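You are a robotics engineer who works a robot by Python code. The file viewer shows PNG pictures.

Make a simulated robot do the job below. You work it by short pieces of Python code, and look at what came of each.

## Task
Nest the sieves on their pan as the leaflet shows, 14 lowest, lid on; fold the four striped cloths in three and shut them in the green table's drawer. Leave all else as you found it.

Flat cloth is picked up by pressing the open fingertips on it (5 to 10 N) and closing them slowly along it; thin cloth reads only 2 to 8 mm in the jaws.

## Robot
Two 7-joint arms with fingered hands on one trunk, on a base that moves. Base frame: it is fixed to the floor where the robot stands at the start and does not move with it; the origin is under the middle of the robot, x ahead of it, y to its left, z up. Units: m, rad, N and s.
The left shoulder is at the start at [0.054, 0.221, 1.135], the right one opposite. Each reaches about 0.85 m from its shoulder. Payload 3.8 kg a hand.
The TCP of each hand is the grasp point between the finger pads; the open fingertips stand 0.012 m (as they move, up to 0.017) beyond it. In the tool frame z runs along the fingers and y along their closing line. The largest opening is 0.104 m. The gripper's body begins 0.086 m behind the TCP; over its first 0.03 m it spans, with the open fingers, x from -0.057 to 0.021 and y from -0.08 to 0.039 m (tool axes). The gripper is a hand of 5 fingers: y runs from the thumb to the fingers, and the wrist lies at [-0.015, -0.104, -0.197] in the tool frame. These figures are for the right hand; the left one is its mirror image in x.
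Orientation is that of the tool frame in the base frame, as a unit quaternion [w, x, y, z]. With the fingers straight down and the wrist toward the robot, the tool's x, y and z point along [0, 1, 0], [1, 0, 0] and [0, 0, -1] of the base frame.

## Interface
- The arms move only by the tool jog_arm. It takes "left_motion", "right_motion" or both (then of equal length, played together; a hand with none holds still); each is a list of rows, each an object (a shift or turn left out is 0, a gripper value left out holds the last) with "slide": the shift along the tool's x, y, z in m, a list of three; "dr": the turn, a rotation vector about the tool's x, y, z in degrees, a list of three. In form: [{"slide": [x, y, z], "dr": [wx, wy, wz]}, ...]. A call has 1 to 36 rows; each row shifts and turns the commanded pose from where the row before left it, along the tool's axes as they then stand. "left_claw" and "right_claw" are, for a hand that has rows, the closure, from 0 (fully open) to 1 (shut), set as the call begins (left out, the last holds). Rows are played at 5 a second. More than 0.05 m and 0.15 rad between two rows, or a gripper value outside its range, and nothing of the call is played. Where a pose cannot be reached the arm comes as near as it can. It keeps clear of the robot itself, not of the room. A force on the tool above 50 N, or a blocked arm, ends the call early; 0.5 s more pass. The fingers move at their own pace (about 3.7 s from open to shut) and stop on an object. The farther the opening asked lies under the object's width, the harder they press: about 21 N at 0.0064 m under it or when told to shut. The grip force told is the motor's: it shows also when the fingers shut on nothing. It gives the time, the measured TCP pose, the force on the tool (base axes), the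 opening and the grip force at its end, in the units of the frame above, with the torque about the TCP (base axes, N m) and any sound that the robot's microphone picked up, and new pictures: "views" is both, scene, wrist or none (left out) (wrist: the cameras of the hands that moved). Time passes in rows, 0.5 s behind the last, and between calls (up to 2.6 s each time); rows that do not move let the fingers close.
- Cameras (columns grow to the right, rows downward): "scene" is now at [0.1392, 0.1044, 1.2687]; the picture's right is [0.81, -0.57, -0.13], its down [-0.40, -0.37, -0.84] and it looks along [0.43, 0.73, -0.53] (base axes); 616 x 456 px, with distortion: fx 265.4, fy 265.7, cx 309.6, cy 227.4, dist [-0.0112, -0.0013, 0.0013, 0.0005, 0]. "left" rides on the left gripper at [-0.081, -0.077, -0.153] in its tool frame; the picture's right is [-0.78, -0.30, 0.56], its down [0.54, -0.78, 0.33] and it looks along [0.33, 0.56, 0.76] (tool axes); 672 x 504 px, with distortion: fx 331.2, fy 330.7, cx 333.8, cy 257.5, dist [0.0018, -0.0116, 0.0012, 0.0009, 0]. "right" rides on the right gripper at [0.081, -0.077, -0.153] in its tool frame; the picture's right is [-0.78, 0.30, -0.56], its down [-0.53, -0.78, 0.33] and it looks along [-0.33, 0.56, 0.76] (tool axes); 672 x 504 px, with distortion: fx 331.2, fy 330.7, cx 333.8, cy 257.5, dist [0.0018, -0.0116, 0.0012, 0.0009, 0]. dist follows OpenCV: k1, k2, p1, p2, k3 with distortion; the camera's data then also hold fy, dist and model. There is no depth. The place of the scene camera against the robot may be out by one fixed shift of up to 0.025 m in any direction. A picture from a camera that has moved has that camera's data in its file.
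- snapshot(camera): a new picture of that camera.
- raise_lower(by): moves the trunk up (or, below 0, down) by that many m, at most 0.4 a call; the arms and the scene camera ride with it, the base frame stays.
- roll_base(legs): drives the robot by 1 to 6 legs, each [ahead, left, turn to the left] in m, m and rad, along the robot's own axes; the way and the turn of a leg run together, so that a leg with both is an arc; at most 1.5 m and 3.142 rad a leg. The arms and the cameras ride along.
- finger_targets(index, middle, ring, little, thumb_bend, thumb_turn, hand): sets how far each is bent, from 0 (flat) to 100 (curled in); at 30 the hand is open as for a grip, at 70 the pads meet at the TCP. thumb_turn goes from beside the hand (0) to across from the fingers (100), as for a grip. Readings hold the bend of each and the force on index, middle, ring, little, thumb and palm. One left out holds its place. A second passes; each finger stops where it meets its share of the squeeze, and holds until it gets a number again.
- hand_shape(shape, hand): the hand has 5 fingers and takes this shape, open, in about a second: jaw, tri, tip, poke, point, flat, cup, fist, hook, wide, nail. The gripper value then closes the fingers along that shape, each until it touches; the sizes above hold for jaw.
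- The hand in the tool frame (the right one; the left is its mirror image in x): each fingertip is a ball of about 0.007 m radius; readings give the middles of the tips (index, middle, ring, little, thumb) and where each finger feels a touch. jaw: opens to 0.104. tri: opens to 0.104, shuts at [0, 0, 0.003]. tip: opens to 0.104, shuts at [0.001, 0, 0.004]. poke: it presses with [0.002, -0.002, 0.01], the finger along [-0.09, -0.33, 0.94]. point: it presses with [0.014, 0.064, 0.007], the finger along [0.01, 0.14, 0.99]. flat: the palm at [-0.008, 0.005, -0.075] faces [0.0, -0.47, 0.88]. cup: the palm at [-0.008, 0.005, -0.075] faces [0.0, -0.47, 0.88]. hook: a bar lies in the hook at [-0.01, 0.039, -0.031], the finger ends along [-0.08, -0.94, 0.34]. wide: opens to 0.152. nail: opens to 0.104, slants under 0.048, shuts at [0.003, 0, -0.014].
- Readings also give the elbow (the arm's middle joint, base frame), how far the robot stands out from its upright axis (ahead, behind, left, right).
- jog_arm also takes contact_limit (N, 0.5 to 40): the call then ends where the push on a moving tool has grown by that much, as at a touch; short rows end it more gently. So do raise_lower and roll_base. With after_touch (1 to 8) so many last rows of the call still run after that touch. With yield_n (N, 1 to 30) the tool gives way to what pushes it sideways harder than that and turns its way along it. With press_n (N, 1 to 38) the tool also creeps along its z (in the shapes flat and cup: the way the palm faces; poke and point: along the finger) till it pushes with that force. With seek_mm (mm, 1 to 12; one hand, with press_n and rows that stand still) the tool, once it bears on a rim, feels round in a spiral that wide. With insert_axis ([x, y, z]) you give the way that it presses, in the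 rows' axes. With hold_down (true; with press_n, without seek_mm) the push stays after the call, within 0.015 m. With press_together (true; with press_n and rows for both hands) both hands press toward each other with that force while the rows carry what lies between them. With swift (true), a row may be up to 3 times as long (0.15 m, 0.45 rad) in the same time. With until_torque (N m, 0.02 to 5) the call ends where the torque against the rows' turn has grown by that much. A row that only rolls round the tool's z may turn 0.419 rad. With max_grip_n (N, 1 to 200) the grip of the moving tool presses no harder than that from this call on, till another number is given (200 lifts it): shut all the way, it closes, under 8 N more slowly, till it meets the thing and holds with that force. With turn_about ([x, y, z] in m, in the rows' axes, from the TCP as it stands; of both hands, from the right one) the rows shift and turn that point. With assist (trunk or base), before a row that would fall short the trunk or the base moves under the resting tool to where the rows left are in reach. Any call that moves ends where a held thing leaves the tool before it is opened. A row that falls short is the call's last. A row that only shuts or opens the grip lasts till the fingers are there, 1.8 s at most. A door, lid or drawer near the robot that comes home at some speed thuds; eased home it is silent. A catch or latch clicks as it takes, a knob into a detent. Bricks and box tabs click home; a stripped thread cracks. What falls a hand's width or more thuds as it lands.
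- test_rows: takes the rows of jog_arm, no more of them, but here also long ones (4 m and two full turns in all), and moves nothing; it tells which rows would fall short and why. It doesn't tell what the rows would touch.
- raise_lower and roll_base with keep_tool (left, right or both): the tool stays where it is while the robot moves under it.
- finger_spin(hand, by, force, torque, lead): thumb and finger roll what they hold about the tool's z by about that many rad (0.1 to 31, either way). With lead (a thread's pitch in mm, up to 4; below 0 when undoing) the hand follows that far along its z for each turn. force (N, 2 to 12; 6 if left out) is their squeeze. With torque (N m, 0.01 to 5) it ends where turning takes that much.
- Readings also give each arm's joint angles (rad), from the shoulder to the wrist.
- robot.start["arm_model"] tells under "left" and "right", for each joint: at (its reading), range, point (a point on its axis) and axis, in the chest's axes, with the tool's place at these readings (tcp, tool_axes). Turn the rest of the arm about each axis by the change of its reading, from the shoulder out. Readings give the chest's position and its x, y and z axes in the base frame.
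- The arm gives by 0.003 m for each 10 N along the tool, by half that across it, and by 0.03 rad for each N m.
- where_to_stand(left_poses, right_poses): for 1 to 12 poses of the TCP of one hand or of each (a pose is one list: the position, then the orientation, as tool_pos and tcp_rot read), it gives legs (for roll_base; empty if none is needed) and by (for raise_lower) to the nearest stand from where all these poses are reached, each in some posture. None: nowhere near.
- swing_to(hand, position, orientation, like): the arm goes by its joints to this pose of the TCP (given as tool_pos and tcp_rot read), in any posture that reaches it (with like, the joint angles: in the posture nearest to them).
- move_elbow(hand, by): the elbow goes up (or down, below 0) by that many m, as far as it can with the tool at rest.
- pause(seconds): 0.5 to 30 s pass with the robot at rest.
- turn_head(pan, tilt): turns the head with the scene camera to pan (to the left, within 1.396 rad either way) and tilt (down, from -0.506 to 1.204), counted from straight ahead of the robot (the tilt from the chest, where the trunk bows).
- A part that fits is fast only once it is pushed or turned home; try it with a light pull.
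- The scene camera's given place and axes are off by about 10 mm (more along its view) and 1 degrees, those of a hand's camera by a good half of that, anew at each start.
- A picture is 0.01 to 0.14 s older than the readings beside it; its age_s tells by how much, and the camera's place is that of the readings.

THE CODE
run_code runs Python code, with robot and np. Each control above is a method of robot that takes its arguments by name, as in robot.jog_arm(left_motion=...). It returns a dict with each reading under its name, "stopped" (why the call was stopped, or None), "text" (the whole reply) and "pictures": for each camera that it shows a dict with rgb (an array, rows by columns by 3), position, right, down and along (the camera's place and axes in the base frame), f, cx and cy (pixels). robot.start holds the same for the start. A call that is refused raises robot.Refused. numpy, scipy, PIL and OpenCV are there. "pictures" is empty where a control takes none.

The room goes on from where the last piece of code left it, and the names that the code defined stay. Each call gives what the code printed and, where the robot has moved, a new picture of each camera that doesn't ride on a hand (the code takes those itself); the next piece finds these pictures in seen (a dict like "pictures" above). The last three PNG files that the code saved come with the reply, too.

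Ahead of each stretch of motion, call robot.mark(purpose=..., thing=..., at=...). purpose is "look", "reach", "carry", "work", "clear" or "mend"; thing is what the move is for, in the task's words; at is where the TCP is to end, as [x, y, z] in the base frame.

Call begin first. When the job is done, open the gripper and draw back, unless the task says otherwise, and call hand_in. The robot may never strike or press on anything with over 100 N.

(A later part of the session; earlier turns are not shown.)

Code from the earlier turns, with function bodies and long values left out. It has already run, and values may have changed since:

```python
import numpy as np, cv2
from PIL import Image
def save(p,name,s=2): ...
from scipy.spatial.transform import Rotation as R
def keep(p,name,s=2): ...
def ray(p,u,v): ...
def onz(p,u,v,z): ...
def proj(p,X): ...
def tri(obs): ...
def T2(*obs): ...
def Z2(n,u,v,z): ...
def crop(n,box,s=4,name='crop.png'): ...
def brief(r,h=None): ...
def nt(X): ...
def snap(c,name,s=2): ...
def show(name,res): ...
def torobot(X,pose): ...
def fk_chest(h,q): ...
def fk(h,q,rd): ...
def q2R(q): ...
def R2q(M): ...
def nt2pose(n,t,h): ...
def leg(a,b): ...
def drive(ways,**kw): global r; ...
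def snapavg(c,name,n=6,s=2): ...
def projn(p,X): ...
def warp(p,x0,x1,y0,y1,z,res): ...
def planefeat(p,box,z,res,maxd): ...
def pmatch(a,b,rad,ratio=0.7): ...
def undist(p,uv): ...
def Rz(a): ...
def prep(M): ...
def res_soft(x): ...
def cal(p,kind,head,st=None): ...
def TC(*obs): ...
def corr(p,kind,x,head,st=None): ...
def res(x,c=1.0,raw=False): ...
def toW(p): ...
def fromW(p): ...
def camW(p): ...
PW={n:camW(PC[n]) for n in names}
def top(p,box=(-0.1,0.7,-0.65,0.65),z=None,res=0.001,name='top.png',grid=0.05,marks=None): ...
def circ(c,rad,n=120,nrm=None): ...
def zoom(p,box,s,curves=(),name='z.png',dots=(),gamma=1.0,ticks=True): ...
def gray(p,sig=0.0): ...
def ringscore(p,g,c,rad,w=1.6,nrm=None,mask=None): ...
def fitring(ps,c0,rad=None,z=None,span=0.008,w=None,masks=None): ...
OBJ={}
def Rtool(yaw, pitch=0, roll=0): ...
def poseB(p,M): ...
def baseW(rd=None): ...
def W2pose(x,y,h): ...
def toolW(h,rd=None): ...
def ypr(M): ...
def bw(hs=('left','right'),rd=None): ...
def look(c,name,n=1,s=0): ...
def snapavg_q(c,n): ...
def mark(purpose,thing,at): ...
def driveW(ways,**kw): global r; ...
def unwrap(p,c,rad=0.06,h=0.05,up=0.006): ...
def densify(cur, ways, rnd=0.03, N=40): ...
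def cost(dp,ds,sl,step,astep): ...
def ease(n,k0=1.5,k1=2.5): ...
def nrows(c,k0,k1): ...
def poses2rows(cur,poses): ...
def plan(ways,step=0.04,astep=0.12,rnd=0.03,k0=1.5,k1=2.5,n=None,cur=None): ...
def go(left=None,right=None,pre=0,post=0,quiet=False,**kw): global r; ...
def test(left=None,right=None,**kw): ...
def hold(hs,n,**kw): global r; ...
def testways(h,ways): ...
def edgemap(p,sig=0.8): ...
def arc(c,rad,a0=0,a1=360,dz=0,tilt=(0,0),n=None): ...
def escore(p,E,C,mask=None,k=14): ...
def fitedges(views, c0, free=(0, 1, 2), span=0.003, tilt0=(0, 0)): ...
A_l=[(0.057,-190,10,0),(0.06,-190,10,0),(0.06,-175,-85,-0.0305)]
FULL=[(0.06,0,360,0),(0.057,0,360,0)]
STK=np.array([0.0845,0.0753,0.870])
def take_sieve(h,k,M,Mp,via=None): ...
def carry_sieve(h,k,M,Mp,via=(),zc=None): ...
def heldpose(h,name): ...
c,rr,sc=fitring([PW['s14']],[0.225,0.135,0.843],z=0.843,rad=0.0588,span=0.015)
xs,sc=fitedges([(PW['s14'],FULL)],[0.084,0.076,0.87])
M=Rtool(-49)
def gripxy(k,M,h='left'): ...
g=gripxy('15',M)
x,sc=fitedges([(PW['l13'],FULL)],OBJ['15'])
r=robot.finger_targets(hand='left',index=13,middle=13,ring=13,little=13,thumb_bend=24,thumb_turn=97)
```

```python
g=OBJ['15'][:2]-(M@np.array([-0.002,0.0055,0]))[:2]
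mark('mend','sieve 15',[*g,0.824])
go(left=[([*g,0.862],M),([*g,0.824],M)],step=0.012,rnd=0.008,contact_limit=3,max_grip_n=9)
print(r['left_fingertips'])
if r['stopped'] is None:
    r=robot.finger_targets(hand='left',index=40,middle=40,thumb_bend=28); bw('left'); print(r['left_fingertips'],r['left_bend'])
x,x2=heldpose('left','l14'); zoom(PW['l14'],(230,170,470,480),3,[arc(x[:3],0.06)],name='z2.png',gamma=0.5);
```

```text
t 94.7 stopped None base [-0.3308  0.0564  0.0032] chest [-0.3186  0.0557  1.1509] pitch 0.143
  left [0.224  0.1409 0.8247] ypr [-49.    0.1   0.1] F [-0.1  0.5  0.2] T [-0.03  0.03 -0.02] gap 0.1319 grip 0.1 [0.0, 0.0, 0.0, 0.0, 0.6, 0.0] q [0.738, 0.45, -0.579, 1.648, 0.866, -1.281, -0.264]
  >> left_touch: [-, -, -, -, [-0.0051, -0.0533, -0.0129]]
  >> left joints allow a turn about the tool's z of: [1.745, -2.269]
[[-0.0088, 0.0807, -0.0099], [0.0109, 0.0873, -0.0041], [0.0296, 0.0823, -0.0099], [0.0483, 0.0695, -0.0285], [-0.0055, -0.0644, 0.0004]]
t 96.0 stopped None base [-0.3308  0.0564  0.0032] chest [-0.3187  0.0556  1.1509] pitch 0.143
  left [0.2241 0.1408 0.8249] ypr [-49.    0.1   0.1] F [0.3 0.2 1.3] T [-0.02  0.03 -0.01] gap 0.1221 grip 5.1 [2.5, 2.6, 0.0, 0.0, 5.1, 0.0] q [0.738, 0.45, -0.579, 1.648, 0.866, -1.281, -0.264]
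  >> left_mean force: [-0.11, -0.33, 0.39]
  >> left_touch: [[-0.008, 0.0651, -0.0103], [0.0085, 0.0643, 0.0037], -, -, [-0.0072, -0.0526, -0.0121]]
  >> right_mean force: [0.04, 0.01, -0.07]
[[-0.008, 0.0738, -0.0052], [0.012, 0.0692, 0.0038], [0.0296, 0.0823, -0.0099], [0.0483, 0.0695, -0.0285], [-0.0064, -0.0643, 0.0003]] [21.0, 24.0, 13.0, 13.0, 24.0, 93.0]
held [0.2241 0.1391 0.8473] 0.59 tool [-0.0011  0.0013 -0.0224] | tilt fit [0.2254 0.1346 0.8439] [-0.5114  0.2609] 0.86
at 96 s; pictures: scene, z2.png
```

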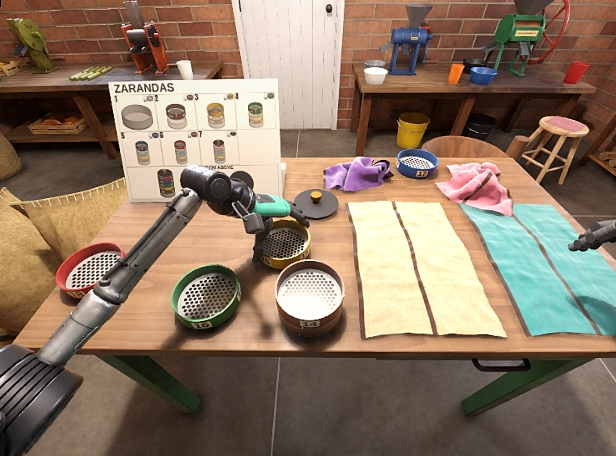

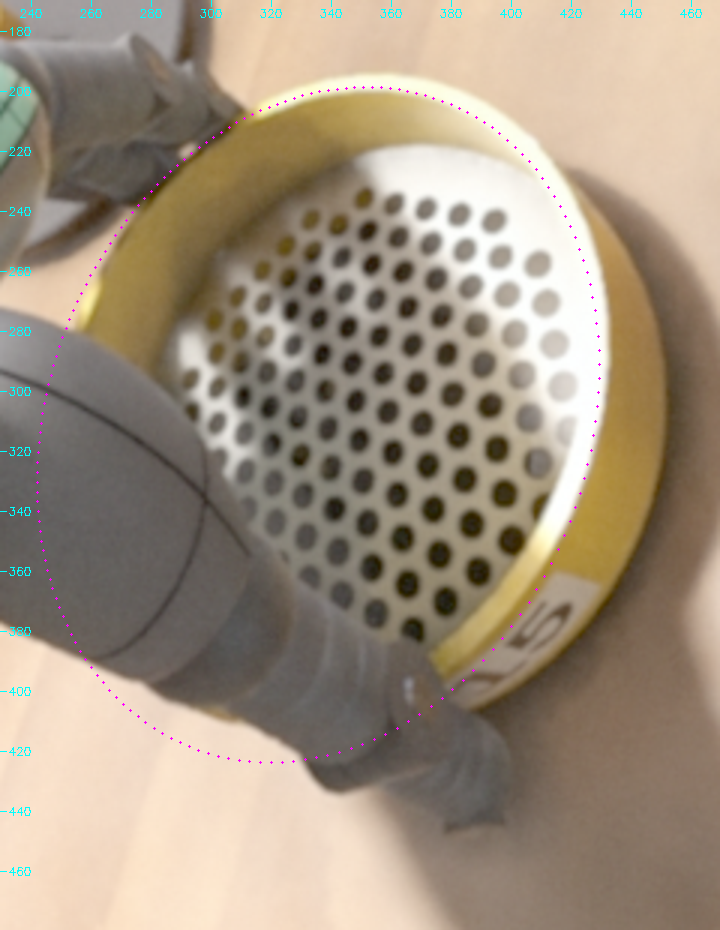

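```python
pt,Mt=toolW('left'); mark('carry','sieve 15',[*STK[:2],0.885])
go(left=[(pt+[0,0,0.025],M)],step=0.008); print(r['left_fingertips'])
def heldpose(h,name,t0=(0,0.003,-0.018)):
    p=look(h,name,3,0); pt,Mt=toolW(h); sx=1 if h=='left' else -1
    d=ypr(Mt)[0]+19*sx
    A=[(ra,a0+d,a1+d,dz) if sx>0 else (ra,-a1+d,-a0+d,dz) for ra,a0,a1,dz in A_l]
    x,sc=fitedges([(p,A)],pt+Mt@np.array(t0),span=0.004); x2,sc2=fitedges([(p,A)],x[:3],free=(0,1,2,3,4),span=0.002)
    print('held',x[:3],round(sc,2),'tool',Mt.T@(x[:3]-pt),'| tilt fit',x2[:3],np.degrees(x2[3:]),round(sc2,2))
    return x,x2
x,x2=heldpose('left','l15',(-0.003,0.0055,-0.018)); zoom(PW['l15'],(230,170,470,480),3,[arc(x2[:3],0.06,tilt=x2[3:])],name='z2.png',gamma=0.5);
```

```text
t 97.4 stopped stopped in row 5 (left hand): the held thing left the tool; the commanded pose is now the measured one base [-0.3308  0.0564  0.0032] chest [-0.3185  0.0557  1.1509] pitch 0.143
  left [0.2234 0.1408 0.8494] ypr [-49.   -0.3  -0.2] F [ 0.5 -0.   0.1] T [-0.1  -0.03 -0.03] gap 0.1112 grip 0.4 [0.1, 0.8, 0.0, 0.0, 0.0, 0.0] q [0.775, 0.45, -0.569, 1.672, 0.883, -1.34, -0.234]
  >> left_touch: [-, [0.0108, 0.0611, 0.0118], -, -, -]
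  >> left joints allow a turn about the tool's z of: [1.745, -2.094]
  >> stopped in row 5 (left hand): the held thing left the tool; the commanded pose is now the measured one
[[-0.0078, 0.0682, -0.0038], [0.0124, 0.0623, 0.0062], [0.0296, 0.0823, -0.0099], [0.0483, 0.0695, -0.0285], [-0.0053, -0.0576, 0.002]]
held [0.2248 0.1307 0.8654] 0.47 tool [-0.0056  0.0084 -0.016 ] | tilt fit [0.2242 0.1317 0.8665] [-1.4163  1.3022] 0.48
at 97 s; pictures: scene, z2.png
```

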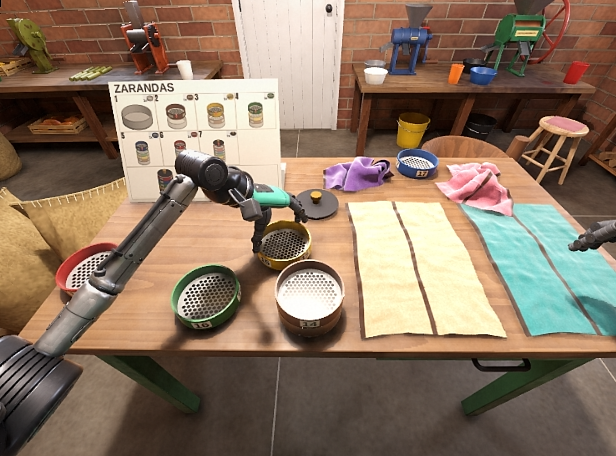

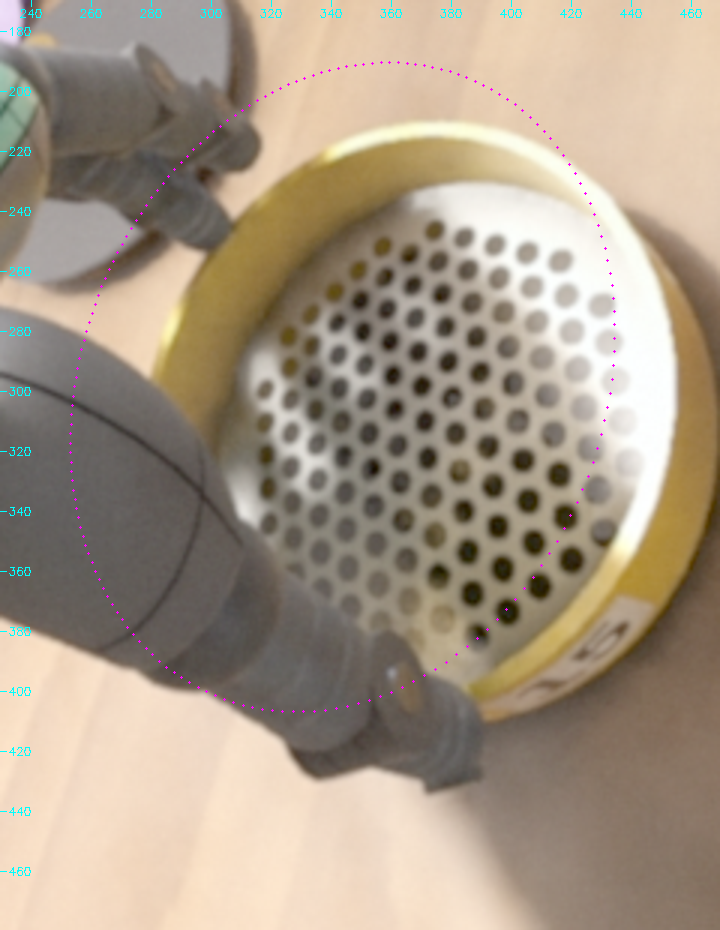

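```python
mark('mend','sieve 15',[0.227,0.135,0.822])
r=robot.hand_shape(shape='wide',hand='left'); bw('left')
look('left','l16',3,0); x,sc=fitedges([(PW['l16'],[(0.06,-220,-20,0),(0.057,-220,-20,0)])],[0.226,0.135,0.843],span=0.005); print('15',x,sc)
zoom(PW['l16'],(230,170,500,480),3,[arc(x[:3],0.06)],name='z2.png',gamma=0.6);
```

```text
t 98.3 stopped None base [-0.3308  0.0564  0.0032] chest [-0.3185  0.0557  1.1509] pitch 0.143
  left [0.2234 0.141  0.8493] ypr [-49.   -0.4  -0.3] F [ 0.2  0.5 -0.5] T [-0.09  0.01 -0.04] gap 0.1516 grip 0.0 [0.0, 0.1, 0.0, 0.0, 0.0, 0.0] q [0.777, 0.45, -0.569, 1.672, 0.883, -1.342, -0.234]
15 [0.2219 0.133  0.8448 0.     0.    ] 0.8347661085283016
at 98 s; pictures: scene, z2.png
```

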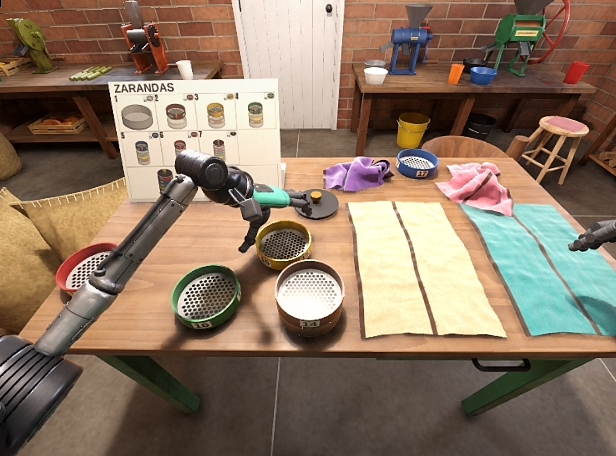

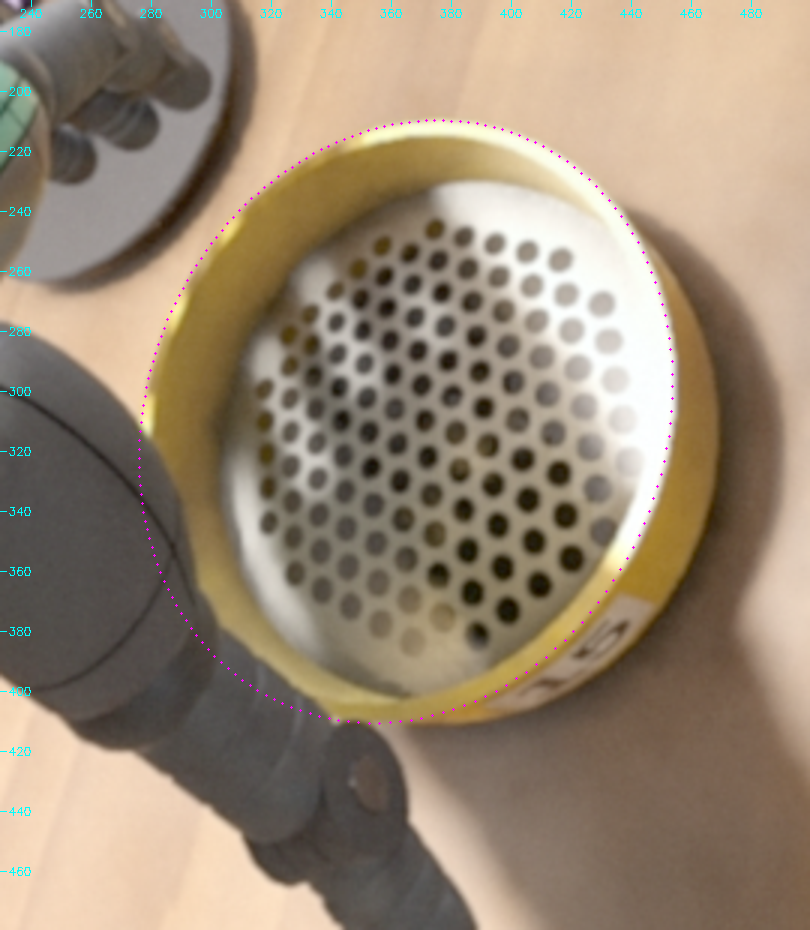

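```python
OBJ['15']=np.array([0.2226,0.1331,0.843])
g=OBJ['15'][:2]-(M@np.array([0.001,-0.001,0]))[:2]
go(left=[([*g,0.838],M),([*g,0.821],M)],step=0.012,rnd=0.005,left_claw=0.1,max_grip_n=11,quiet=True)
hold('left',5,left_claw=0.31); print(r['left_fingertips'],r['left_bend'])
```

```text
t 102.0 stopped None base [-0.3308  0.0564  0.0032] chest [-0.319   0.0557  1.1509] pitch 0.143
  left [0.2229 0.1312 0.8231] ypr [-49.    0.3   0.1] F [0.1 0.6 4.8] T [-0.16  0.   -0.03] gap 0.1132 grip 10.6 [10.8, 4.1, 0.5, 0.0, 14.7, 0.0] q [0.738, 0.435, -0.593, 1.648, 0.848, -1.272, -0.248]
  >> left_mean force: [0.04, -0.55, 2.11]
  >> left_touch: [[-0.0067, 0.06, -0.0135], [0.0101, 0.0591, 0.0021], [0.0251, 0.0521, 0.0], -, [-0.0016, -0.0584, -0.0125]]
  >> right_mean force: [0.01, 0.05, -0.04]
  >> left joints allow a turn about the tool's z of: [1.745, -2.269]
[[-0.0061, 0.0683, -0.0028], [0.0113, 0.0645, 0.0026], [0.0274, 0.058, -0.0001], [0.043, 0.0555, -0.0183], [-0.0018, -0.0647, -0.0014]] [24.0, 28.0, 31.0, 33.0, 18.0, 97.0]
at 102 s; pictures: scene
```

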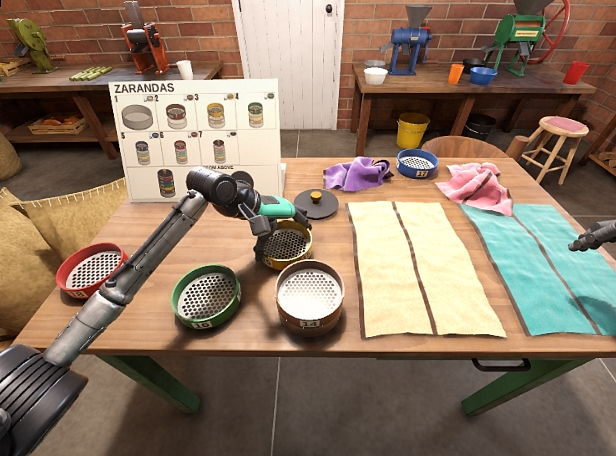

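```python
pt,Mt=toolW('left'); mark('carry','sieve 15',[*STK[:2],0.885])
go(left=[(pt+[0,0,0.025],M)],step=0.008); print(r['left_fingertips'])
x,x2=heldpose('left','l17',(0,0.001,-0.018)); zoom(PW['l17'],(230,170,470,480),3,[arc(x2[:3],0.06,tilt=x2[3:])],name='z2.png',gamma=0.5);
```

```text
t 103.4 stopped None base [-0.3308  0.0564  0.0032] chest [-0.3184  0.0558  1.1509] pitch 0.143
  left [0.2234 0.1311 0.8455] ypr [-49.    0.1   0.1] F [ 0.1  0.3 -2. ] T [-0.06 -0.   -0.02] gap 0.1136 grip 10.6 [9.3, 4.0, 0.9, 0.0, 14.5, 0.0] q [0.773, 0.436, -0.585, 1.674, 0.859, -1.326, -0.222]
  >> left_touch: [[-0.0076, 0.0591, -0.0107], [0.0091, 0.0578, 0.0029], [0.0249, 0.0511, 0.0004], -, [-0.0008, -0.0598, -0.0115]]
  >> left joints allow a turn about the tool's z of: [1.745, -2.094]
[[-0.0078, 0.0662, -0.0005], [0.011, 0.0625, 0.0029], [0.0271, 0.0565, 0.0004], [0.043, 0.0555, -0.0183], [-0.0001, -0.0648, -0.0016]]
held [0.2223 0.1308 0.8637] 0.83 tool [-0.001  -0.0004 -0.0182] | tilt fit [0.2219 0.1309 0.8651] [ 1.5663 -0.5237] 0.84
at 103 s; pictures: scene, z2.png
```

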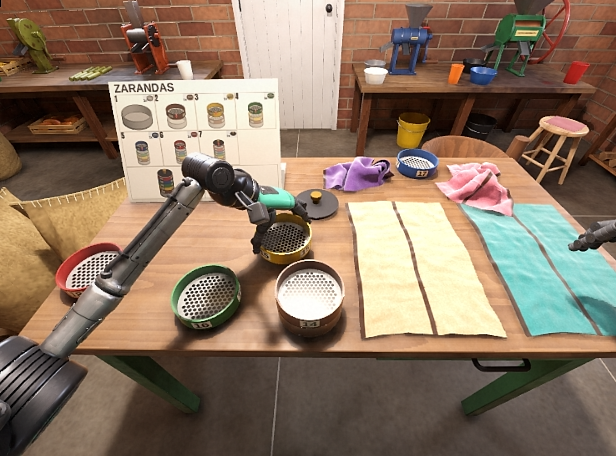

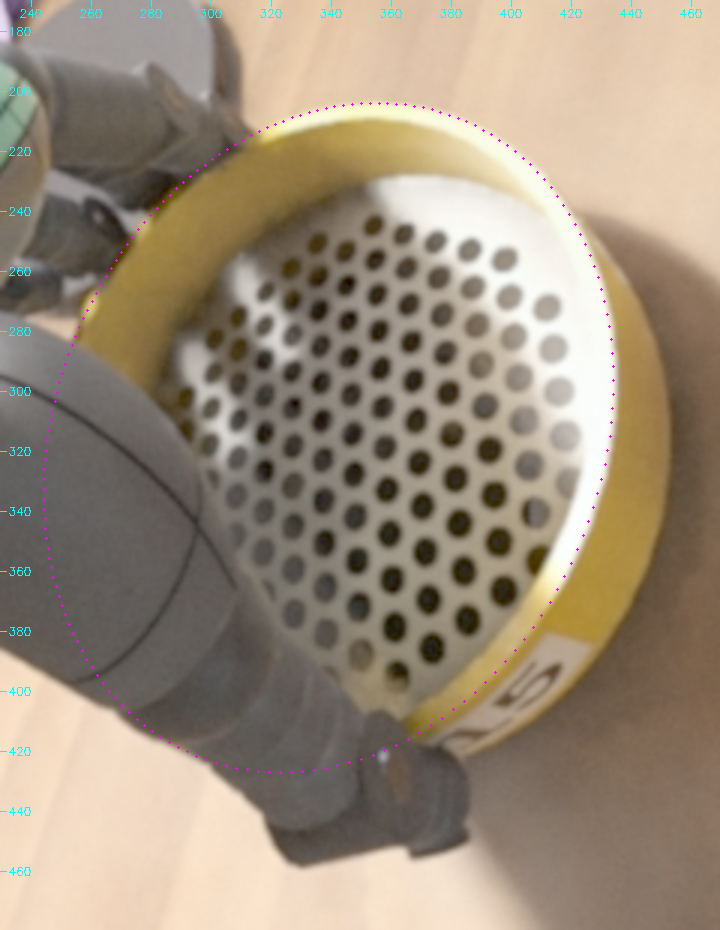

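```python
def hover_stack(h,k,Mp,tl,via=(),step=0.025):
    p0,M0=toolW(h); tgt=STK[:2]-(Mp@np.array([tl[0],tl[1],0]))[:2]
    zc=STK[2]+0.058
    mark('carry','sieve '+k,[*tgt,STK[2]+0.013])
    go(**{h:[([*p0[:2],zc],M0),*via,([*tgt,zc],Mp),([*tgt,STK[2]+0.038],Mp)]},step=step,astep=0.09,rnd=0.03,k0=2,k1=2.5)
def check_over(h,name,t0):
    x,x2=heldpose(h,name,t0); p=PW[name]; sx=1 if h=='left' else -1
    d=ypr(toolW(h)[1])[0]+19*sx; a0,a1=((-170+d,-85+d) if sx>0 else (85+d,170+d))
    xp,sc=fitedges([(p,[(0.06,a0,a1,0),(0.057,a0,a1,0),(0.06,a0,a1,-0.031)])],STK,free=(0,1),span=0.003); print('stack',xp[:3],round(sc,2))
    foot=x2[:3]+R.from_rotvec([*x2[3:],0]).apply([0,0,-0.04]); print('foot',foot)
    box=(250,195,500,450) if sx>0 else (172,195,422,450)
    zoom(p,box,4,[arc(x2[:3],0.06,tilt=x2[3:]),arc(xp[:3],0.06,a0-20,a1+20),arc(xp[:3],0.06,a0-20,a1+20,dz=-0.031)],name='z1.png',gamma=0.7)
    s=look('scene',name+'s',2,0); u,v=projn(s,STK)[0]; zoom(s,(u-60,v-70,u+60,v+70),6,name='z2.png',gamma=0.7)
    return x,x2,xp,foot
Mp=Rtool(-15)
hover_stack('left','15',Mp,(-0.001,-0.0004))
x,x2,xp,foot=check_over('left','l18',(-0.001,0,-0.018))
```

```text
t 106.5 stopped None base [-0.3308  0.0564  0.0032] chest [-0.3183  0.0557  1.1509] pitch 0.143
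  left [0.0845 0.076  0.9083] ypr [-14.9  -0.1  -0.1] F [ 0.2  0.5 -1.7] T [-0.07  0.02 -0.04] gap 0.1156 grip 11.3 [8.1, 3.8, 1.3, 0.0, 13.2, 0.1] q [0.682, 0.377, -0.791, 2.283, 0.311, -1.813, 0.738]
  >> left_touch: [[-0.0068, 0.0581, -0.0107], [0.0093, 0.058, 0.0027], [0.0249, 0.0516, 0.0006], -, [-0.0014, -0.059, -0.0118]]
  >> left joints allow a turn about the tool's z of: [4.014, -0.349]
held [0.0843 0.075  0.9261] 0.78 tool [-0.0011  0.0001 -0.0178] | tilt fit [0.0835 0.0749 0.9286] [1.9876 1.0237] 0.8
stack [0.0852 0.0752 0.87  ] 0.67
foot [0.0828 0.0762 0.8886]
at 107 s; pictures: scene, z1.png, z2.png
```

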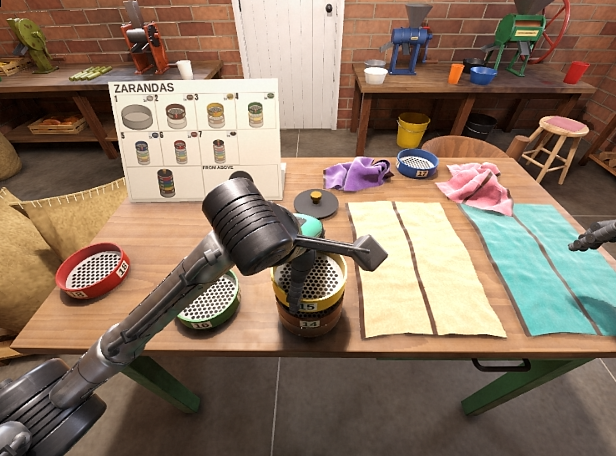

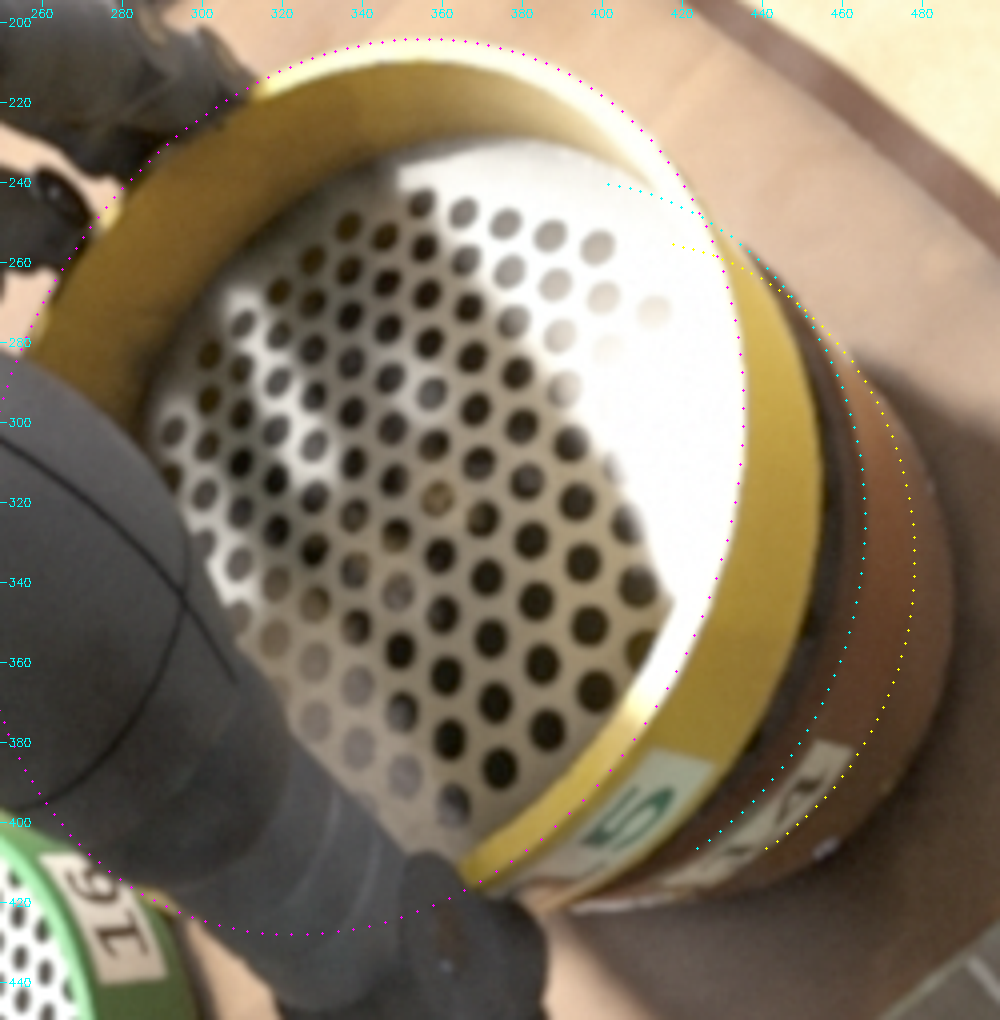

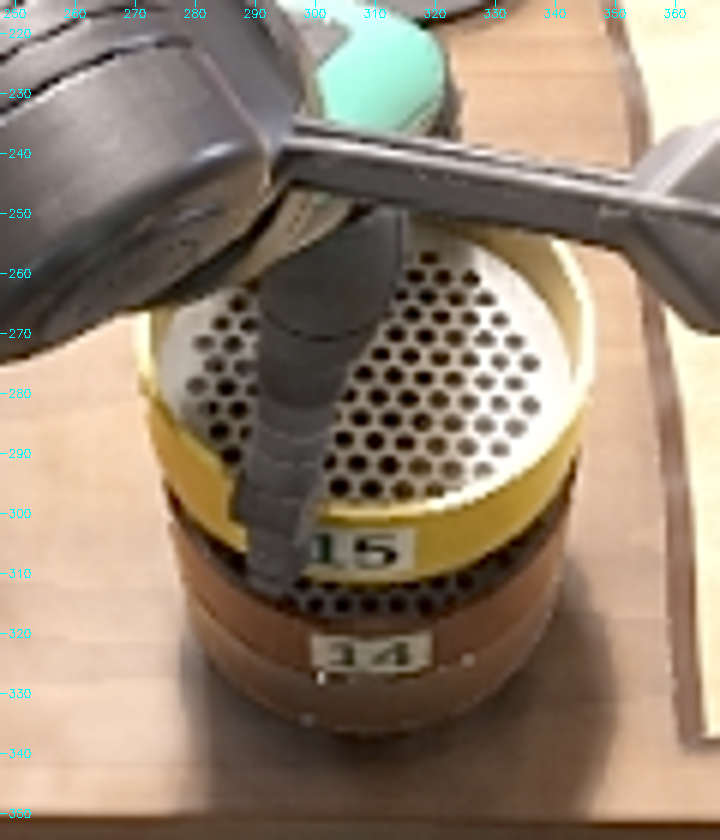

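```python
def seat(h,k,dxy,Mp,zexp,name,press=10):
    pt,Mt=toolW(h); q=pt[:2]+dxy
    mark('carry','sieve '+k,[*q,zexp])
    go(**{h:[([*q,zexp+0.012],Mp),([*q,zexp-0.008],Mp)]},step=0.004,astep=0.02,rnd=0.003,contact_limit=5,k0=1,k1=1)
    z1=toolW(h)[0][2]; print('touch at',z1,'expected',zexp)
    if r['stopped'] and 'force' in r['stopped'] and z1<zexp+0.004:
        mark('work','sieve '+k,[*q,z1-0.002]); hold(h,5,press_n=press)
    p=look(h,name,3,0); box=(250,195,500,450) if h=='left' else (172,195,422,450)
    zoom(p,box,4,name='z1.png',gamma=0.7)
    s=look('scene',name+'s',2,0); u,v=projn(s,STK)[0]; zoom(s,(u-60,v-70,u+60,v+70),6,name='z2.png',gamma=0.7)
Mp=Rtool(-11)
seat('left','15',[0.0012,0],Mp,0.8845,'l19')
```

```text
t 109.0 stopped stopped in row 9 (left hand): the force on the tool changed by as much as was asked; the commanded pose now lies on the row's line, as far along as the tool got base [-0.3308  0.0564  0.0032] chest [-0.3185  0.0557  1.1509] pitch 0.143
  left [0.0857 0.0759 0.8827] ypr [-11.1   0.1  -0.1] F [0.6 0.2 0. ] T [-0.07 -0.1  -0.02] gap 0.1173 grip 10.4 [6.8, 3.7, 1.8, 0.0, 11.4, 0.0] q [0.634, 0.387, -0.831, 2.26, 0.222, -1.772, 0.796]
  >> left_touch: [[-0.0063, 0.0578, -0.0118], [0.0088, 0.0586, 0.0019], [0.0253, 0.0507, 0.001], -, [0.0001, -0.0593, -0.011]]
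  >> left joints allow a turn about the tool's z of: [4.189, -0.349]
  >> stopped in row 9 (left hand): the force on the tool changed by as much as was asked; the commanded pose now lies on the row's line, as far along as the tool got
touch at 0.8827 expected 0.8845
t 110.2 stopped None base [-0.3308  0.0564  0.0032] chest [-0.3193  0.0558  1.1508] pitch 0.142
  left [0.0855 0.076  0.8806] ypr [-11.1   1.   -0.2] F [-1.4  1.   7.7] T [-0.15 -0.47 -0.01] gap 0.1173 grip 10.9 [7.8, 3.6, 1.6, 0.0, 12.2, 0.0] q [0.623, 0.396, -0.836, 2.265, 0.209, -1.752, 0.799]
  >> left_mean force: [1.16, -0.26, 5.14]
  >> left_touch: [[-0.0071, 0.0577, -0.0132], [0.0086, 0.0583, 0.0031], [0.0245, 0.0508, 0.0006], -, [-0.0003, -0.0585, -0.0126]]
  >> right_mean force: [0.0, -0.01, 0.14]
  >> left joints allow a turn about the tool's z of: [4.189, -0.349]
at 110 s; pictures: scene, z1.png, z2.png
```

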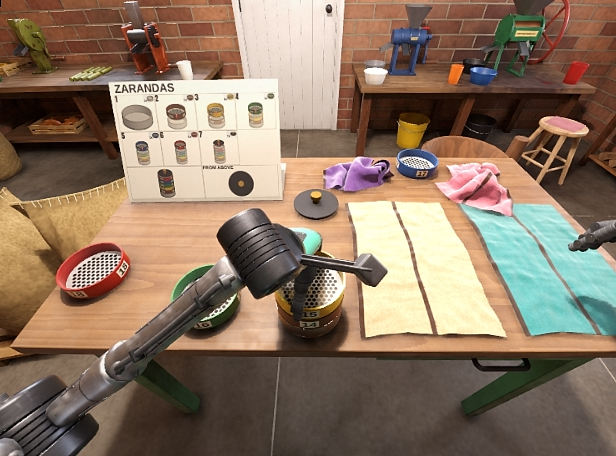

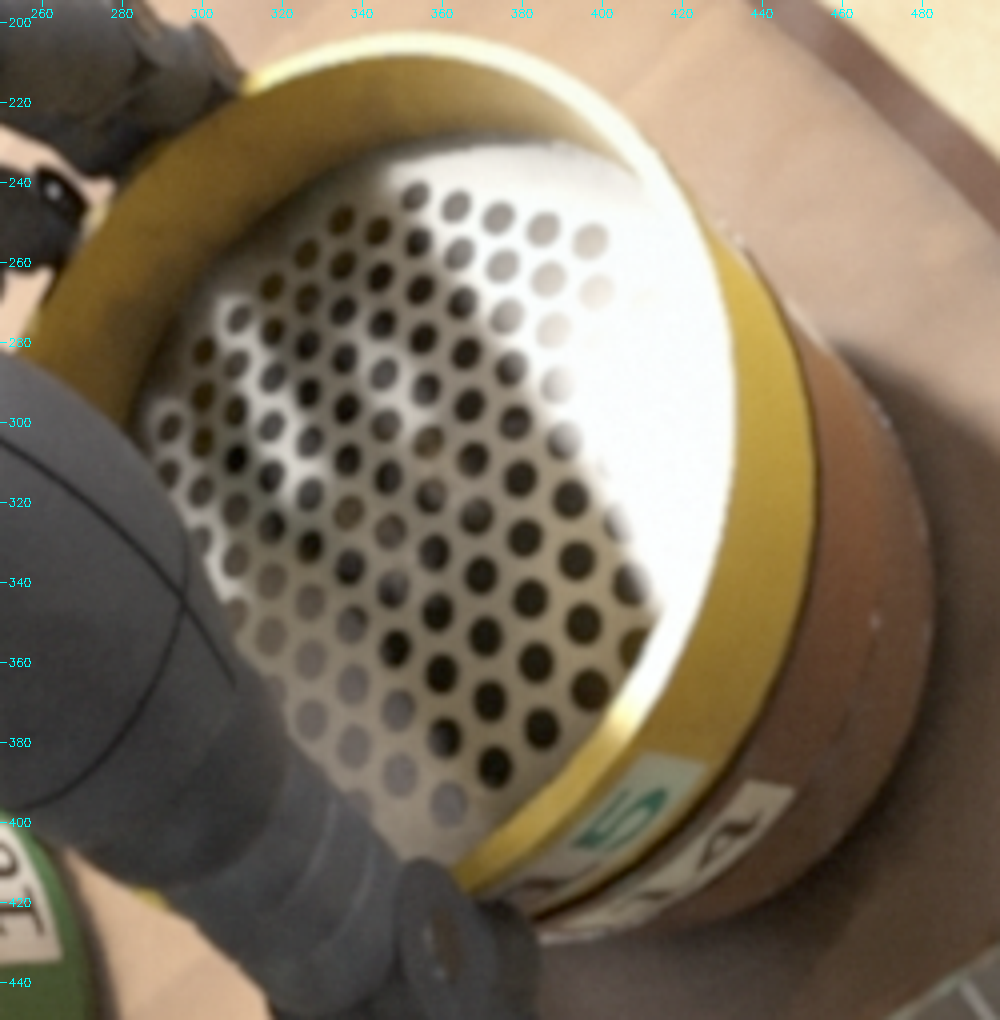

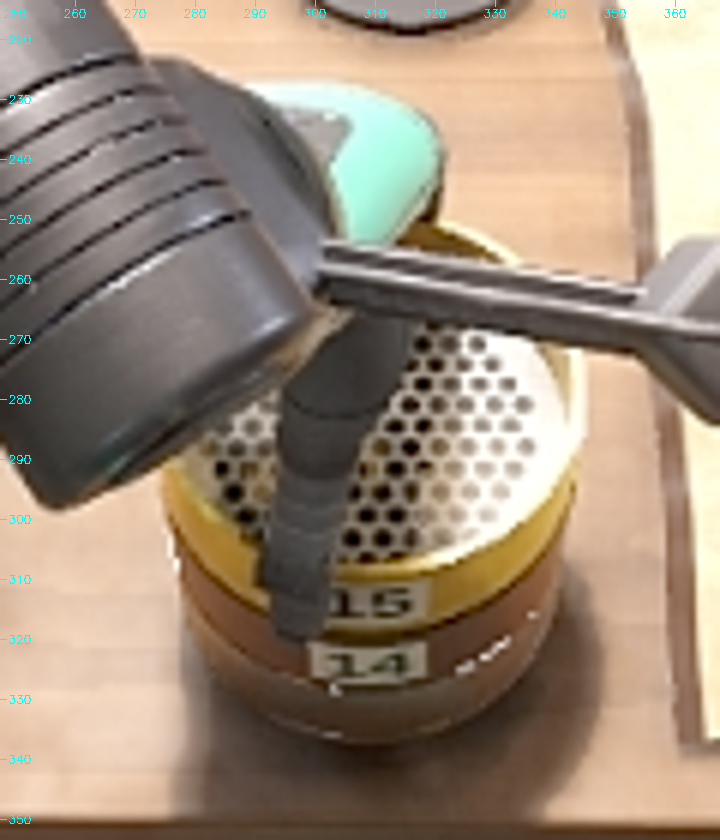

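```python
def release(h,k,Mp):
    pt,Mt=toolW(h); mark('clear','sieve '+k,[*pt[:2],pt[2]+0.06])
    go(**{h:[(pt+[0,0,0.002],Mp)],h+'_claw':0.08},n=1,post=2,quiet=True); print(r[h+'_finger_gap'],r[h+'_finger forces']); return pt
def gripxy(k,M,h='left'): return OBJ[k][:2]-(M@np.array([0.001 if h=='left' else -0.001,-0.001,0]))[:2]
pt=release('left','15',Mp); STK[2]=0.901
M=Rtool(-10); g=gripxy('16',M); mark('reach','sieve 16',[*g,0.821])
go(left=[([*pt[:2],0.94],Mp),([*g,0.94],M),([*g,0.875],M)],rnd=0.04)
look('left','l20',3,0); look('scene','s17',3,0)
x,sc=fitedges([(PW['l20'],[(0.06,-200,40,0),(0.057,-200,40,0)])],OBJ['16']); print('16',x,sc)
xs,sc=fitedges([(PW['s17'],FULL)],[0.079,0.0746,0.902],free=(0,1,2,3,4)); print('stack scene',xs,sc)
zoom(PW['l20'],(0,0,672,504),2,[arc(x[:3],0.06)],name='z1.png',gamma=0.8); zoom(PW['s17'],(260,235,360,350),8,name='z2.png',gamma=0.8);
```

```text
0.1397 [0.1, 0.0, 0.1, 0.0, 0.0, 0.0]
t 113.6 stopped None base [-0.3308  0.0564  0.0032] chest [-0.3186  0.0556  1.1508] pitch 0.143
  left [0.0908 0.2676 0.8735] ypr [-10.   -0.2  -0.2] F [ 0.2  0.3 -0.2] T [-0.04  0.02 -0.02] gap 0.1411 grip 0.0 [0.0, 0.0, 0.0, 0.0, 0.0, 0.1] q [0.143, 0.745, -0.12, 2.4, 0.579, -1.504, 0.45]
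  >> left joints allow a turn about the tool's z of: [3.84, -0.698]
16 [0.0924 0.2683 0.8453 0.     0.    ] 0.7832111783783804
stack scene [0.0792 0.0752 0.9001 0.0036 0.0071] 0.9230645729972752
at 114 s; pictures: scene, z1.png, z2.png
```

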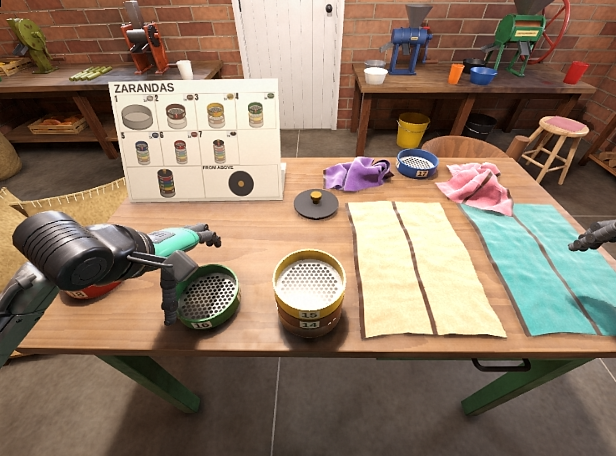

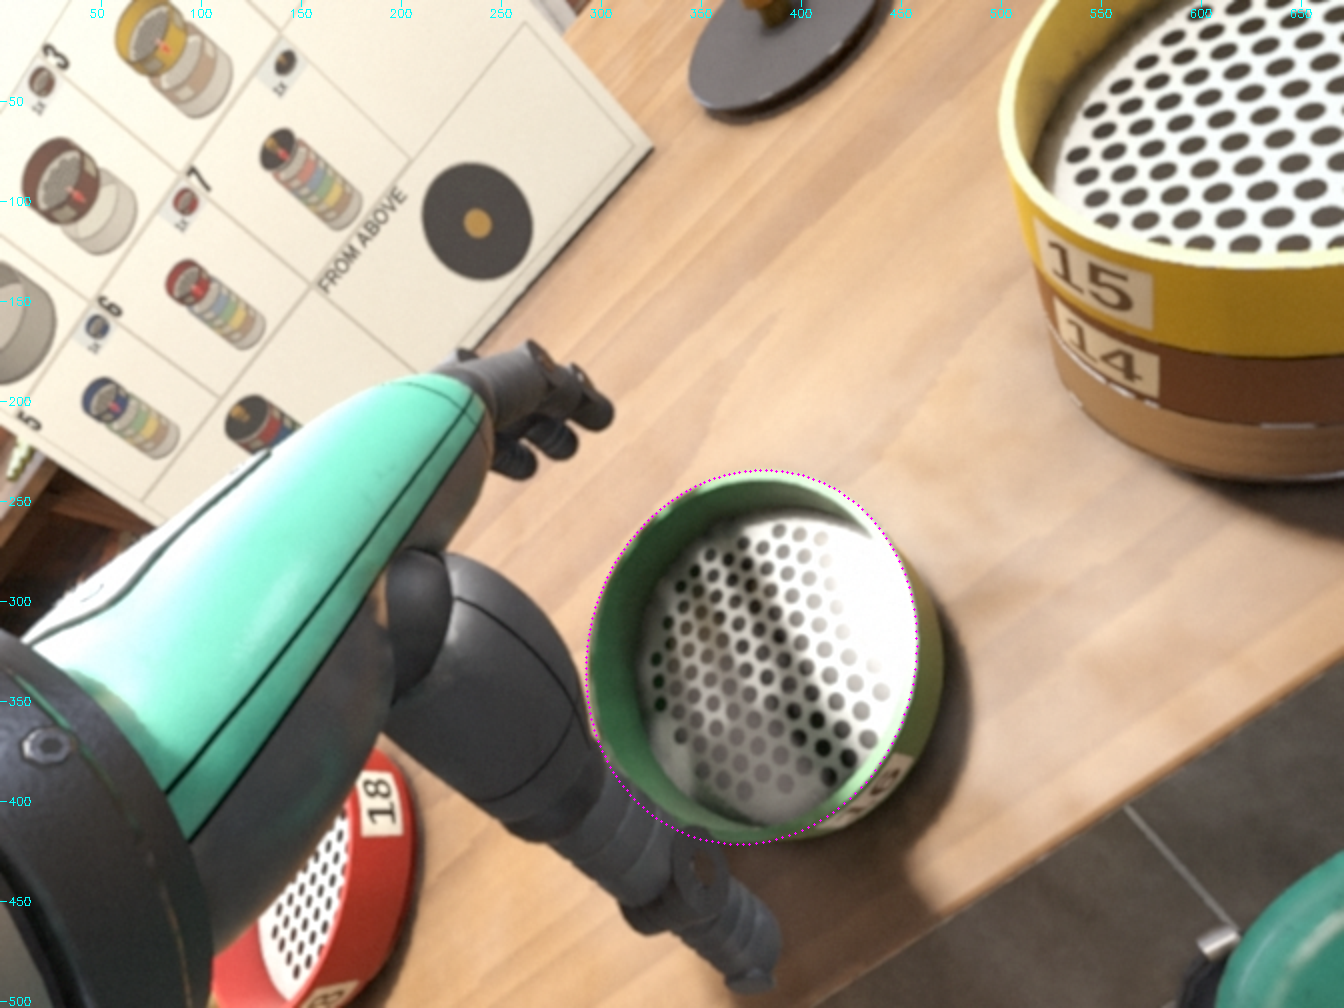

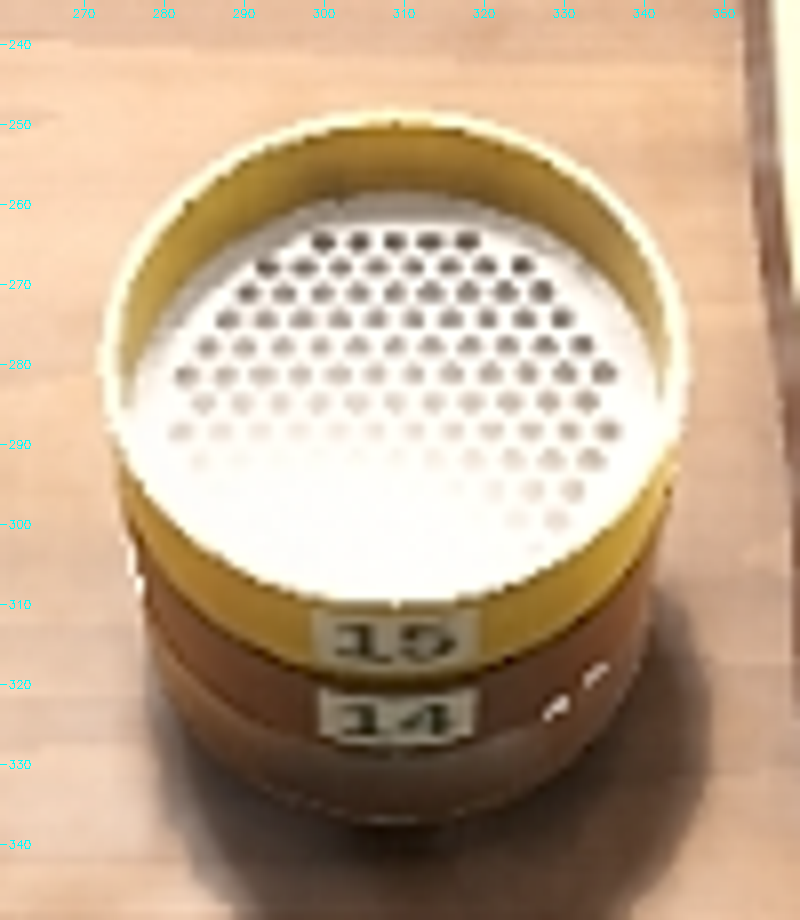

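```python
OBJ['16']=np.array([0.0932,0.269,0.843]); STK[:]=[0.085,0.0755,0.900]
def grip_sieve(h,k,M,z=0.821):
    g=gripxy(k,M,h); mark('reach','sieve '+k,[*g,z])
    go(**{h:[([*g,z+0.03],M),([*g,z],M)]},step=0.022,rnd=0.01,max_grip_n=11,quiet=True)
    hold(h,5,**{h+'_claw':0.31}); print(r[h+'_fingertips'])
grip_sieve('left','16',M)
pt,Mt=toolW('left'); mark('carry','sieve 16',[*STK[:2],0.913])
go(left=[(pt+[0,0,0.025],M)],step=0.009); print(r['left_fingertips'])
x,x2=heldpose('left','l21',(0,0.001,-0.018))
```

```text
t 116.6 stopped None base [-0.3308  0.0564  0.0032] chest [-0.3188  0.0555  1.1508] pitch 0.143
  left [0.0944 0.2679 0.8224] ypr [-9.5  0.6 -0. ] F [0.1 0.2 2.4] T [-0.04  0.   -0.01] gap 0.1163 grip 11.2 [10.7, 3.8, 0.0, 0.0, 14.7, 0.0] q [0.035, 0.728, -0.164, 2.332, 0.468, -1.34, 0.436]
  >> left_mean force: [0.02, -0.39, 1.28]
  >> left_touch: [[-0.0074, 0.0604, -0.0129], [0.0115, 0.0576, 0.0014], -, -, [-0.0002, -0.0586, -0.0114]]
  >> right_mean force: [-0.01, -0.2, 0.0]
  >> left joints allow a turn about the tool's z of: [3.84, -1.571]
[[-0.0057, 0.0662, -0.0018], [0.0119, 0.0631, 0.0023], [0.0265, 0.0584, 0.0007], [0.0428, 0.0555, -0.0179], [-0.0009, -0.0642, -0.0026]]
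t 118.1 stopped None base [-0.3308  0.0564  0.0032] chest [-0.3185  0.0556  1.1508] pitch 0.143
  left [0.0945 0.2681 0.8467] ypr [-10.   -0.2  -0.1] F [ 0.1  0.1 -1.8] T [ 0.    0.   -0.01] gap 0.1149 grip 11.2 [10.5, 4.9, 0.0, 0.0, 15.7, 0.0] q [0.093, 0.738, -0.147, 2.358, 0.527, -1.422, 0.436]
  >> left_touch: [[-0.0079, 0.06, -0.0123], [0.0099, 0.0577, 0.0025], -, -, [-0.0001, -0.0592, -0.0141]]
  >> left joints allow a turn about the tool's z of: [3.84, -0.873]
[[-0.0072, 0.0669, -0.0009], [0.0119, 0.0631, 0.0023], [0.0265, 0.0584, 0.0007], [0.0428, 0.0555, -0.0179], [0.0002, -0.0647, -0.0025]]
held [0.0946 0.2667 0.8663] 0.76 tool [-0.0014  0.0003 -0.0196] | tilt fit [0.0945 0.2665 0.8668] [1.6153 0.3981] 0.77
at 118 s; pictures: scene
```

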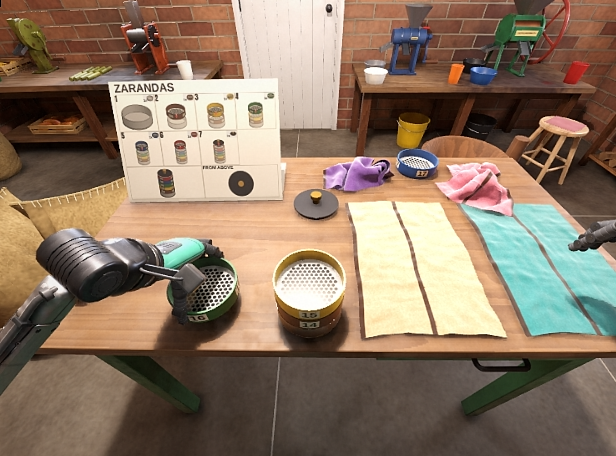

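```python
Mp=Rtool(-16)
hover_stack('left','16',Mp,(-0.0014,0.0003))
x,x2,xp,foot=check_over('left','l22',(-0.001,0,-0.019))
```

```text
t 121.4 stopped None base [-0.3308  0.0564  0.0032] chest [-0.3184  0.0556  1.1508] pitch 0.143
  left [0.0844 0.0767 0.9369] ypr [-16.1   0.1  -0.1] F [ 0.2  0.3 -1.7] T [-0.04  0.01 -0.02] gap 0.1159 grip 11.5 [10.5, 3.9, 0.0, 0.0, 14.6, 0.1] q [0.763, 0.368, -0.773, 2.297, 0.387, -1.873, 0.742]
  >> left_touch: [[-0.0075, 0.0586, -0.012], [0.0113, 0.057, 0.0029], -, -, [0.0004, -0.0602, -0.0149]]
  >> left joints allow a turn about the tool's z of: [4.014, -1.745]
held [0.0834 0.0752 0.9566] 0.75 tool [-0.0017 -0.0005 -0.0197] | tilt fit [0.0831 0.075  0.9574] [1.0348 0.3754] 0.76
stack [0.0858 0.0757 0.9   ] 0.86
foot [0.0828 0.0758 0.9174]
at 121 s; pictures: scene, z1.png, z2.png
```

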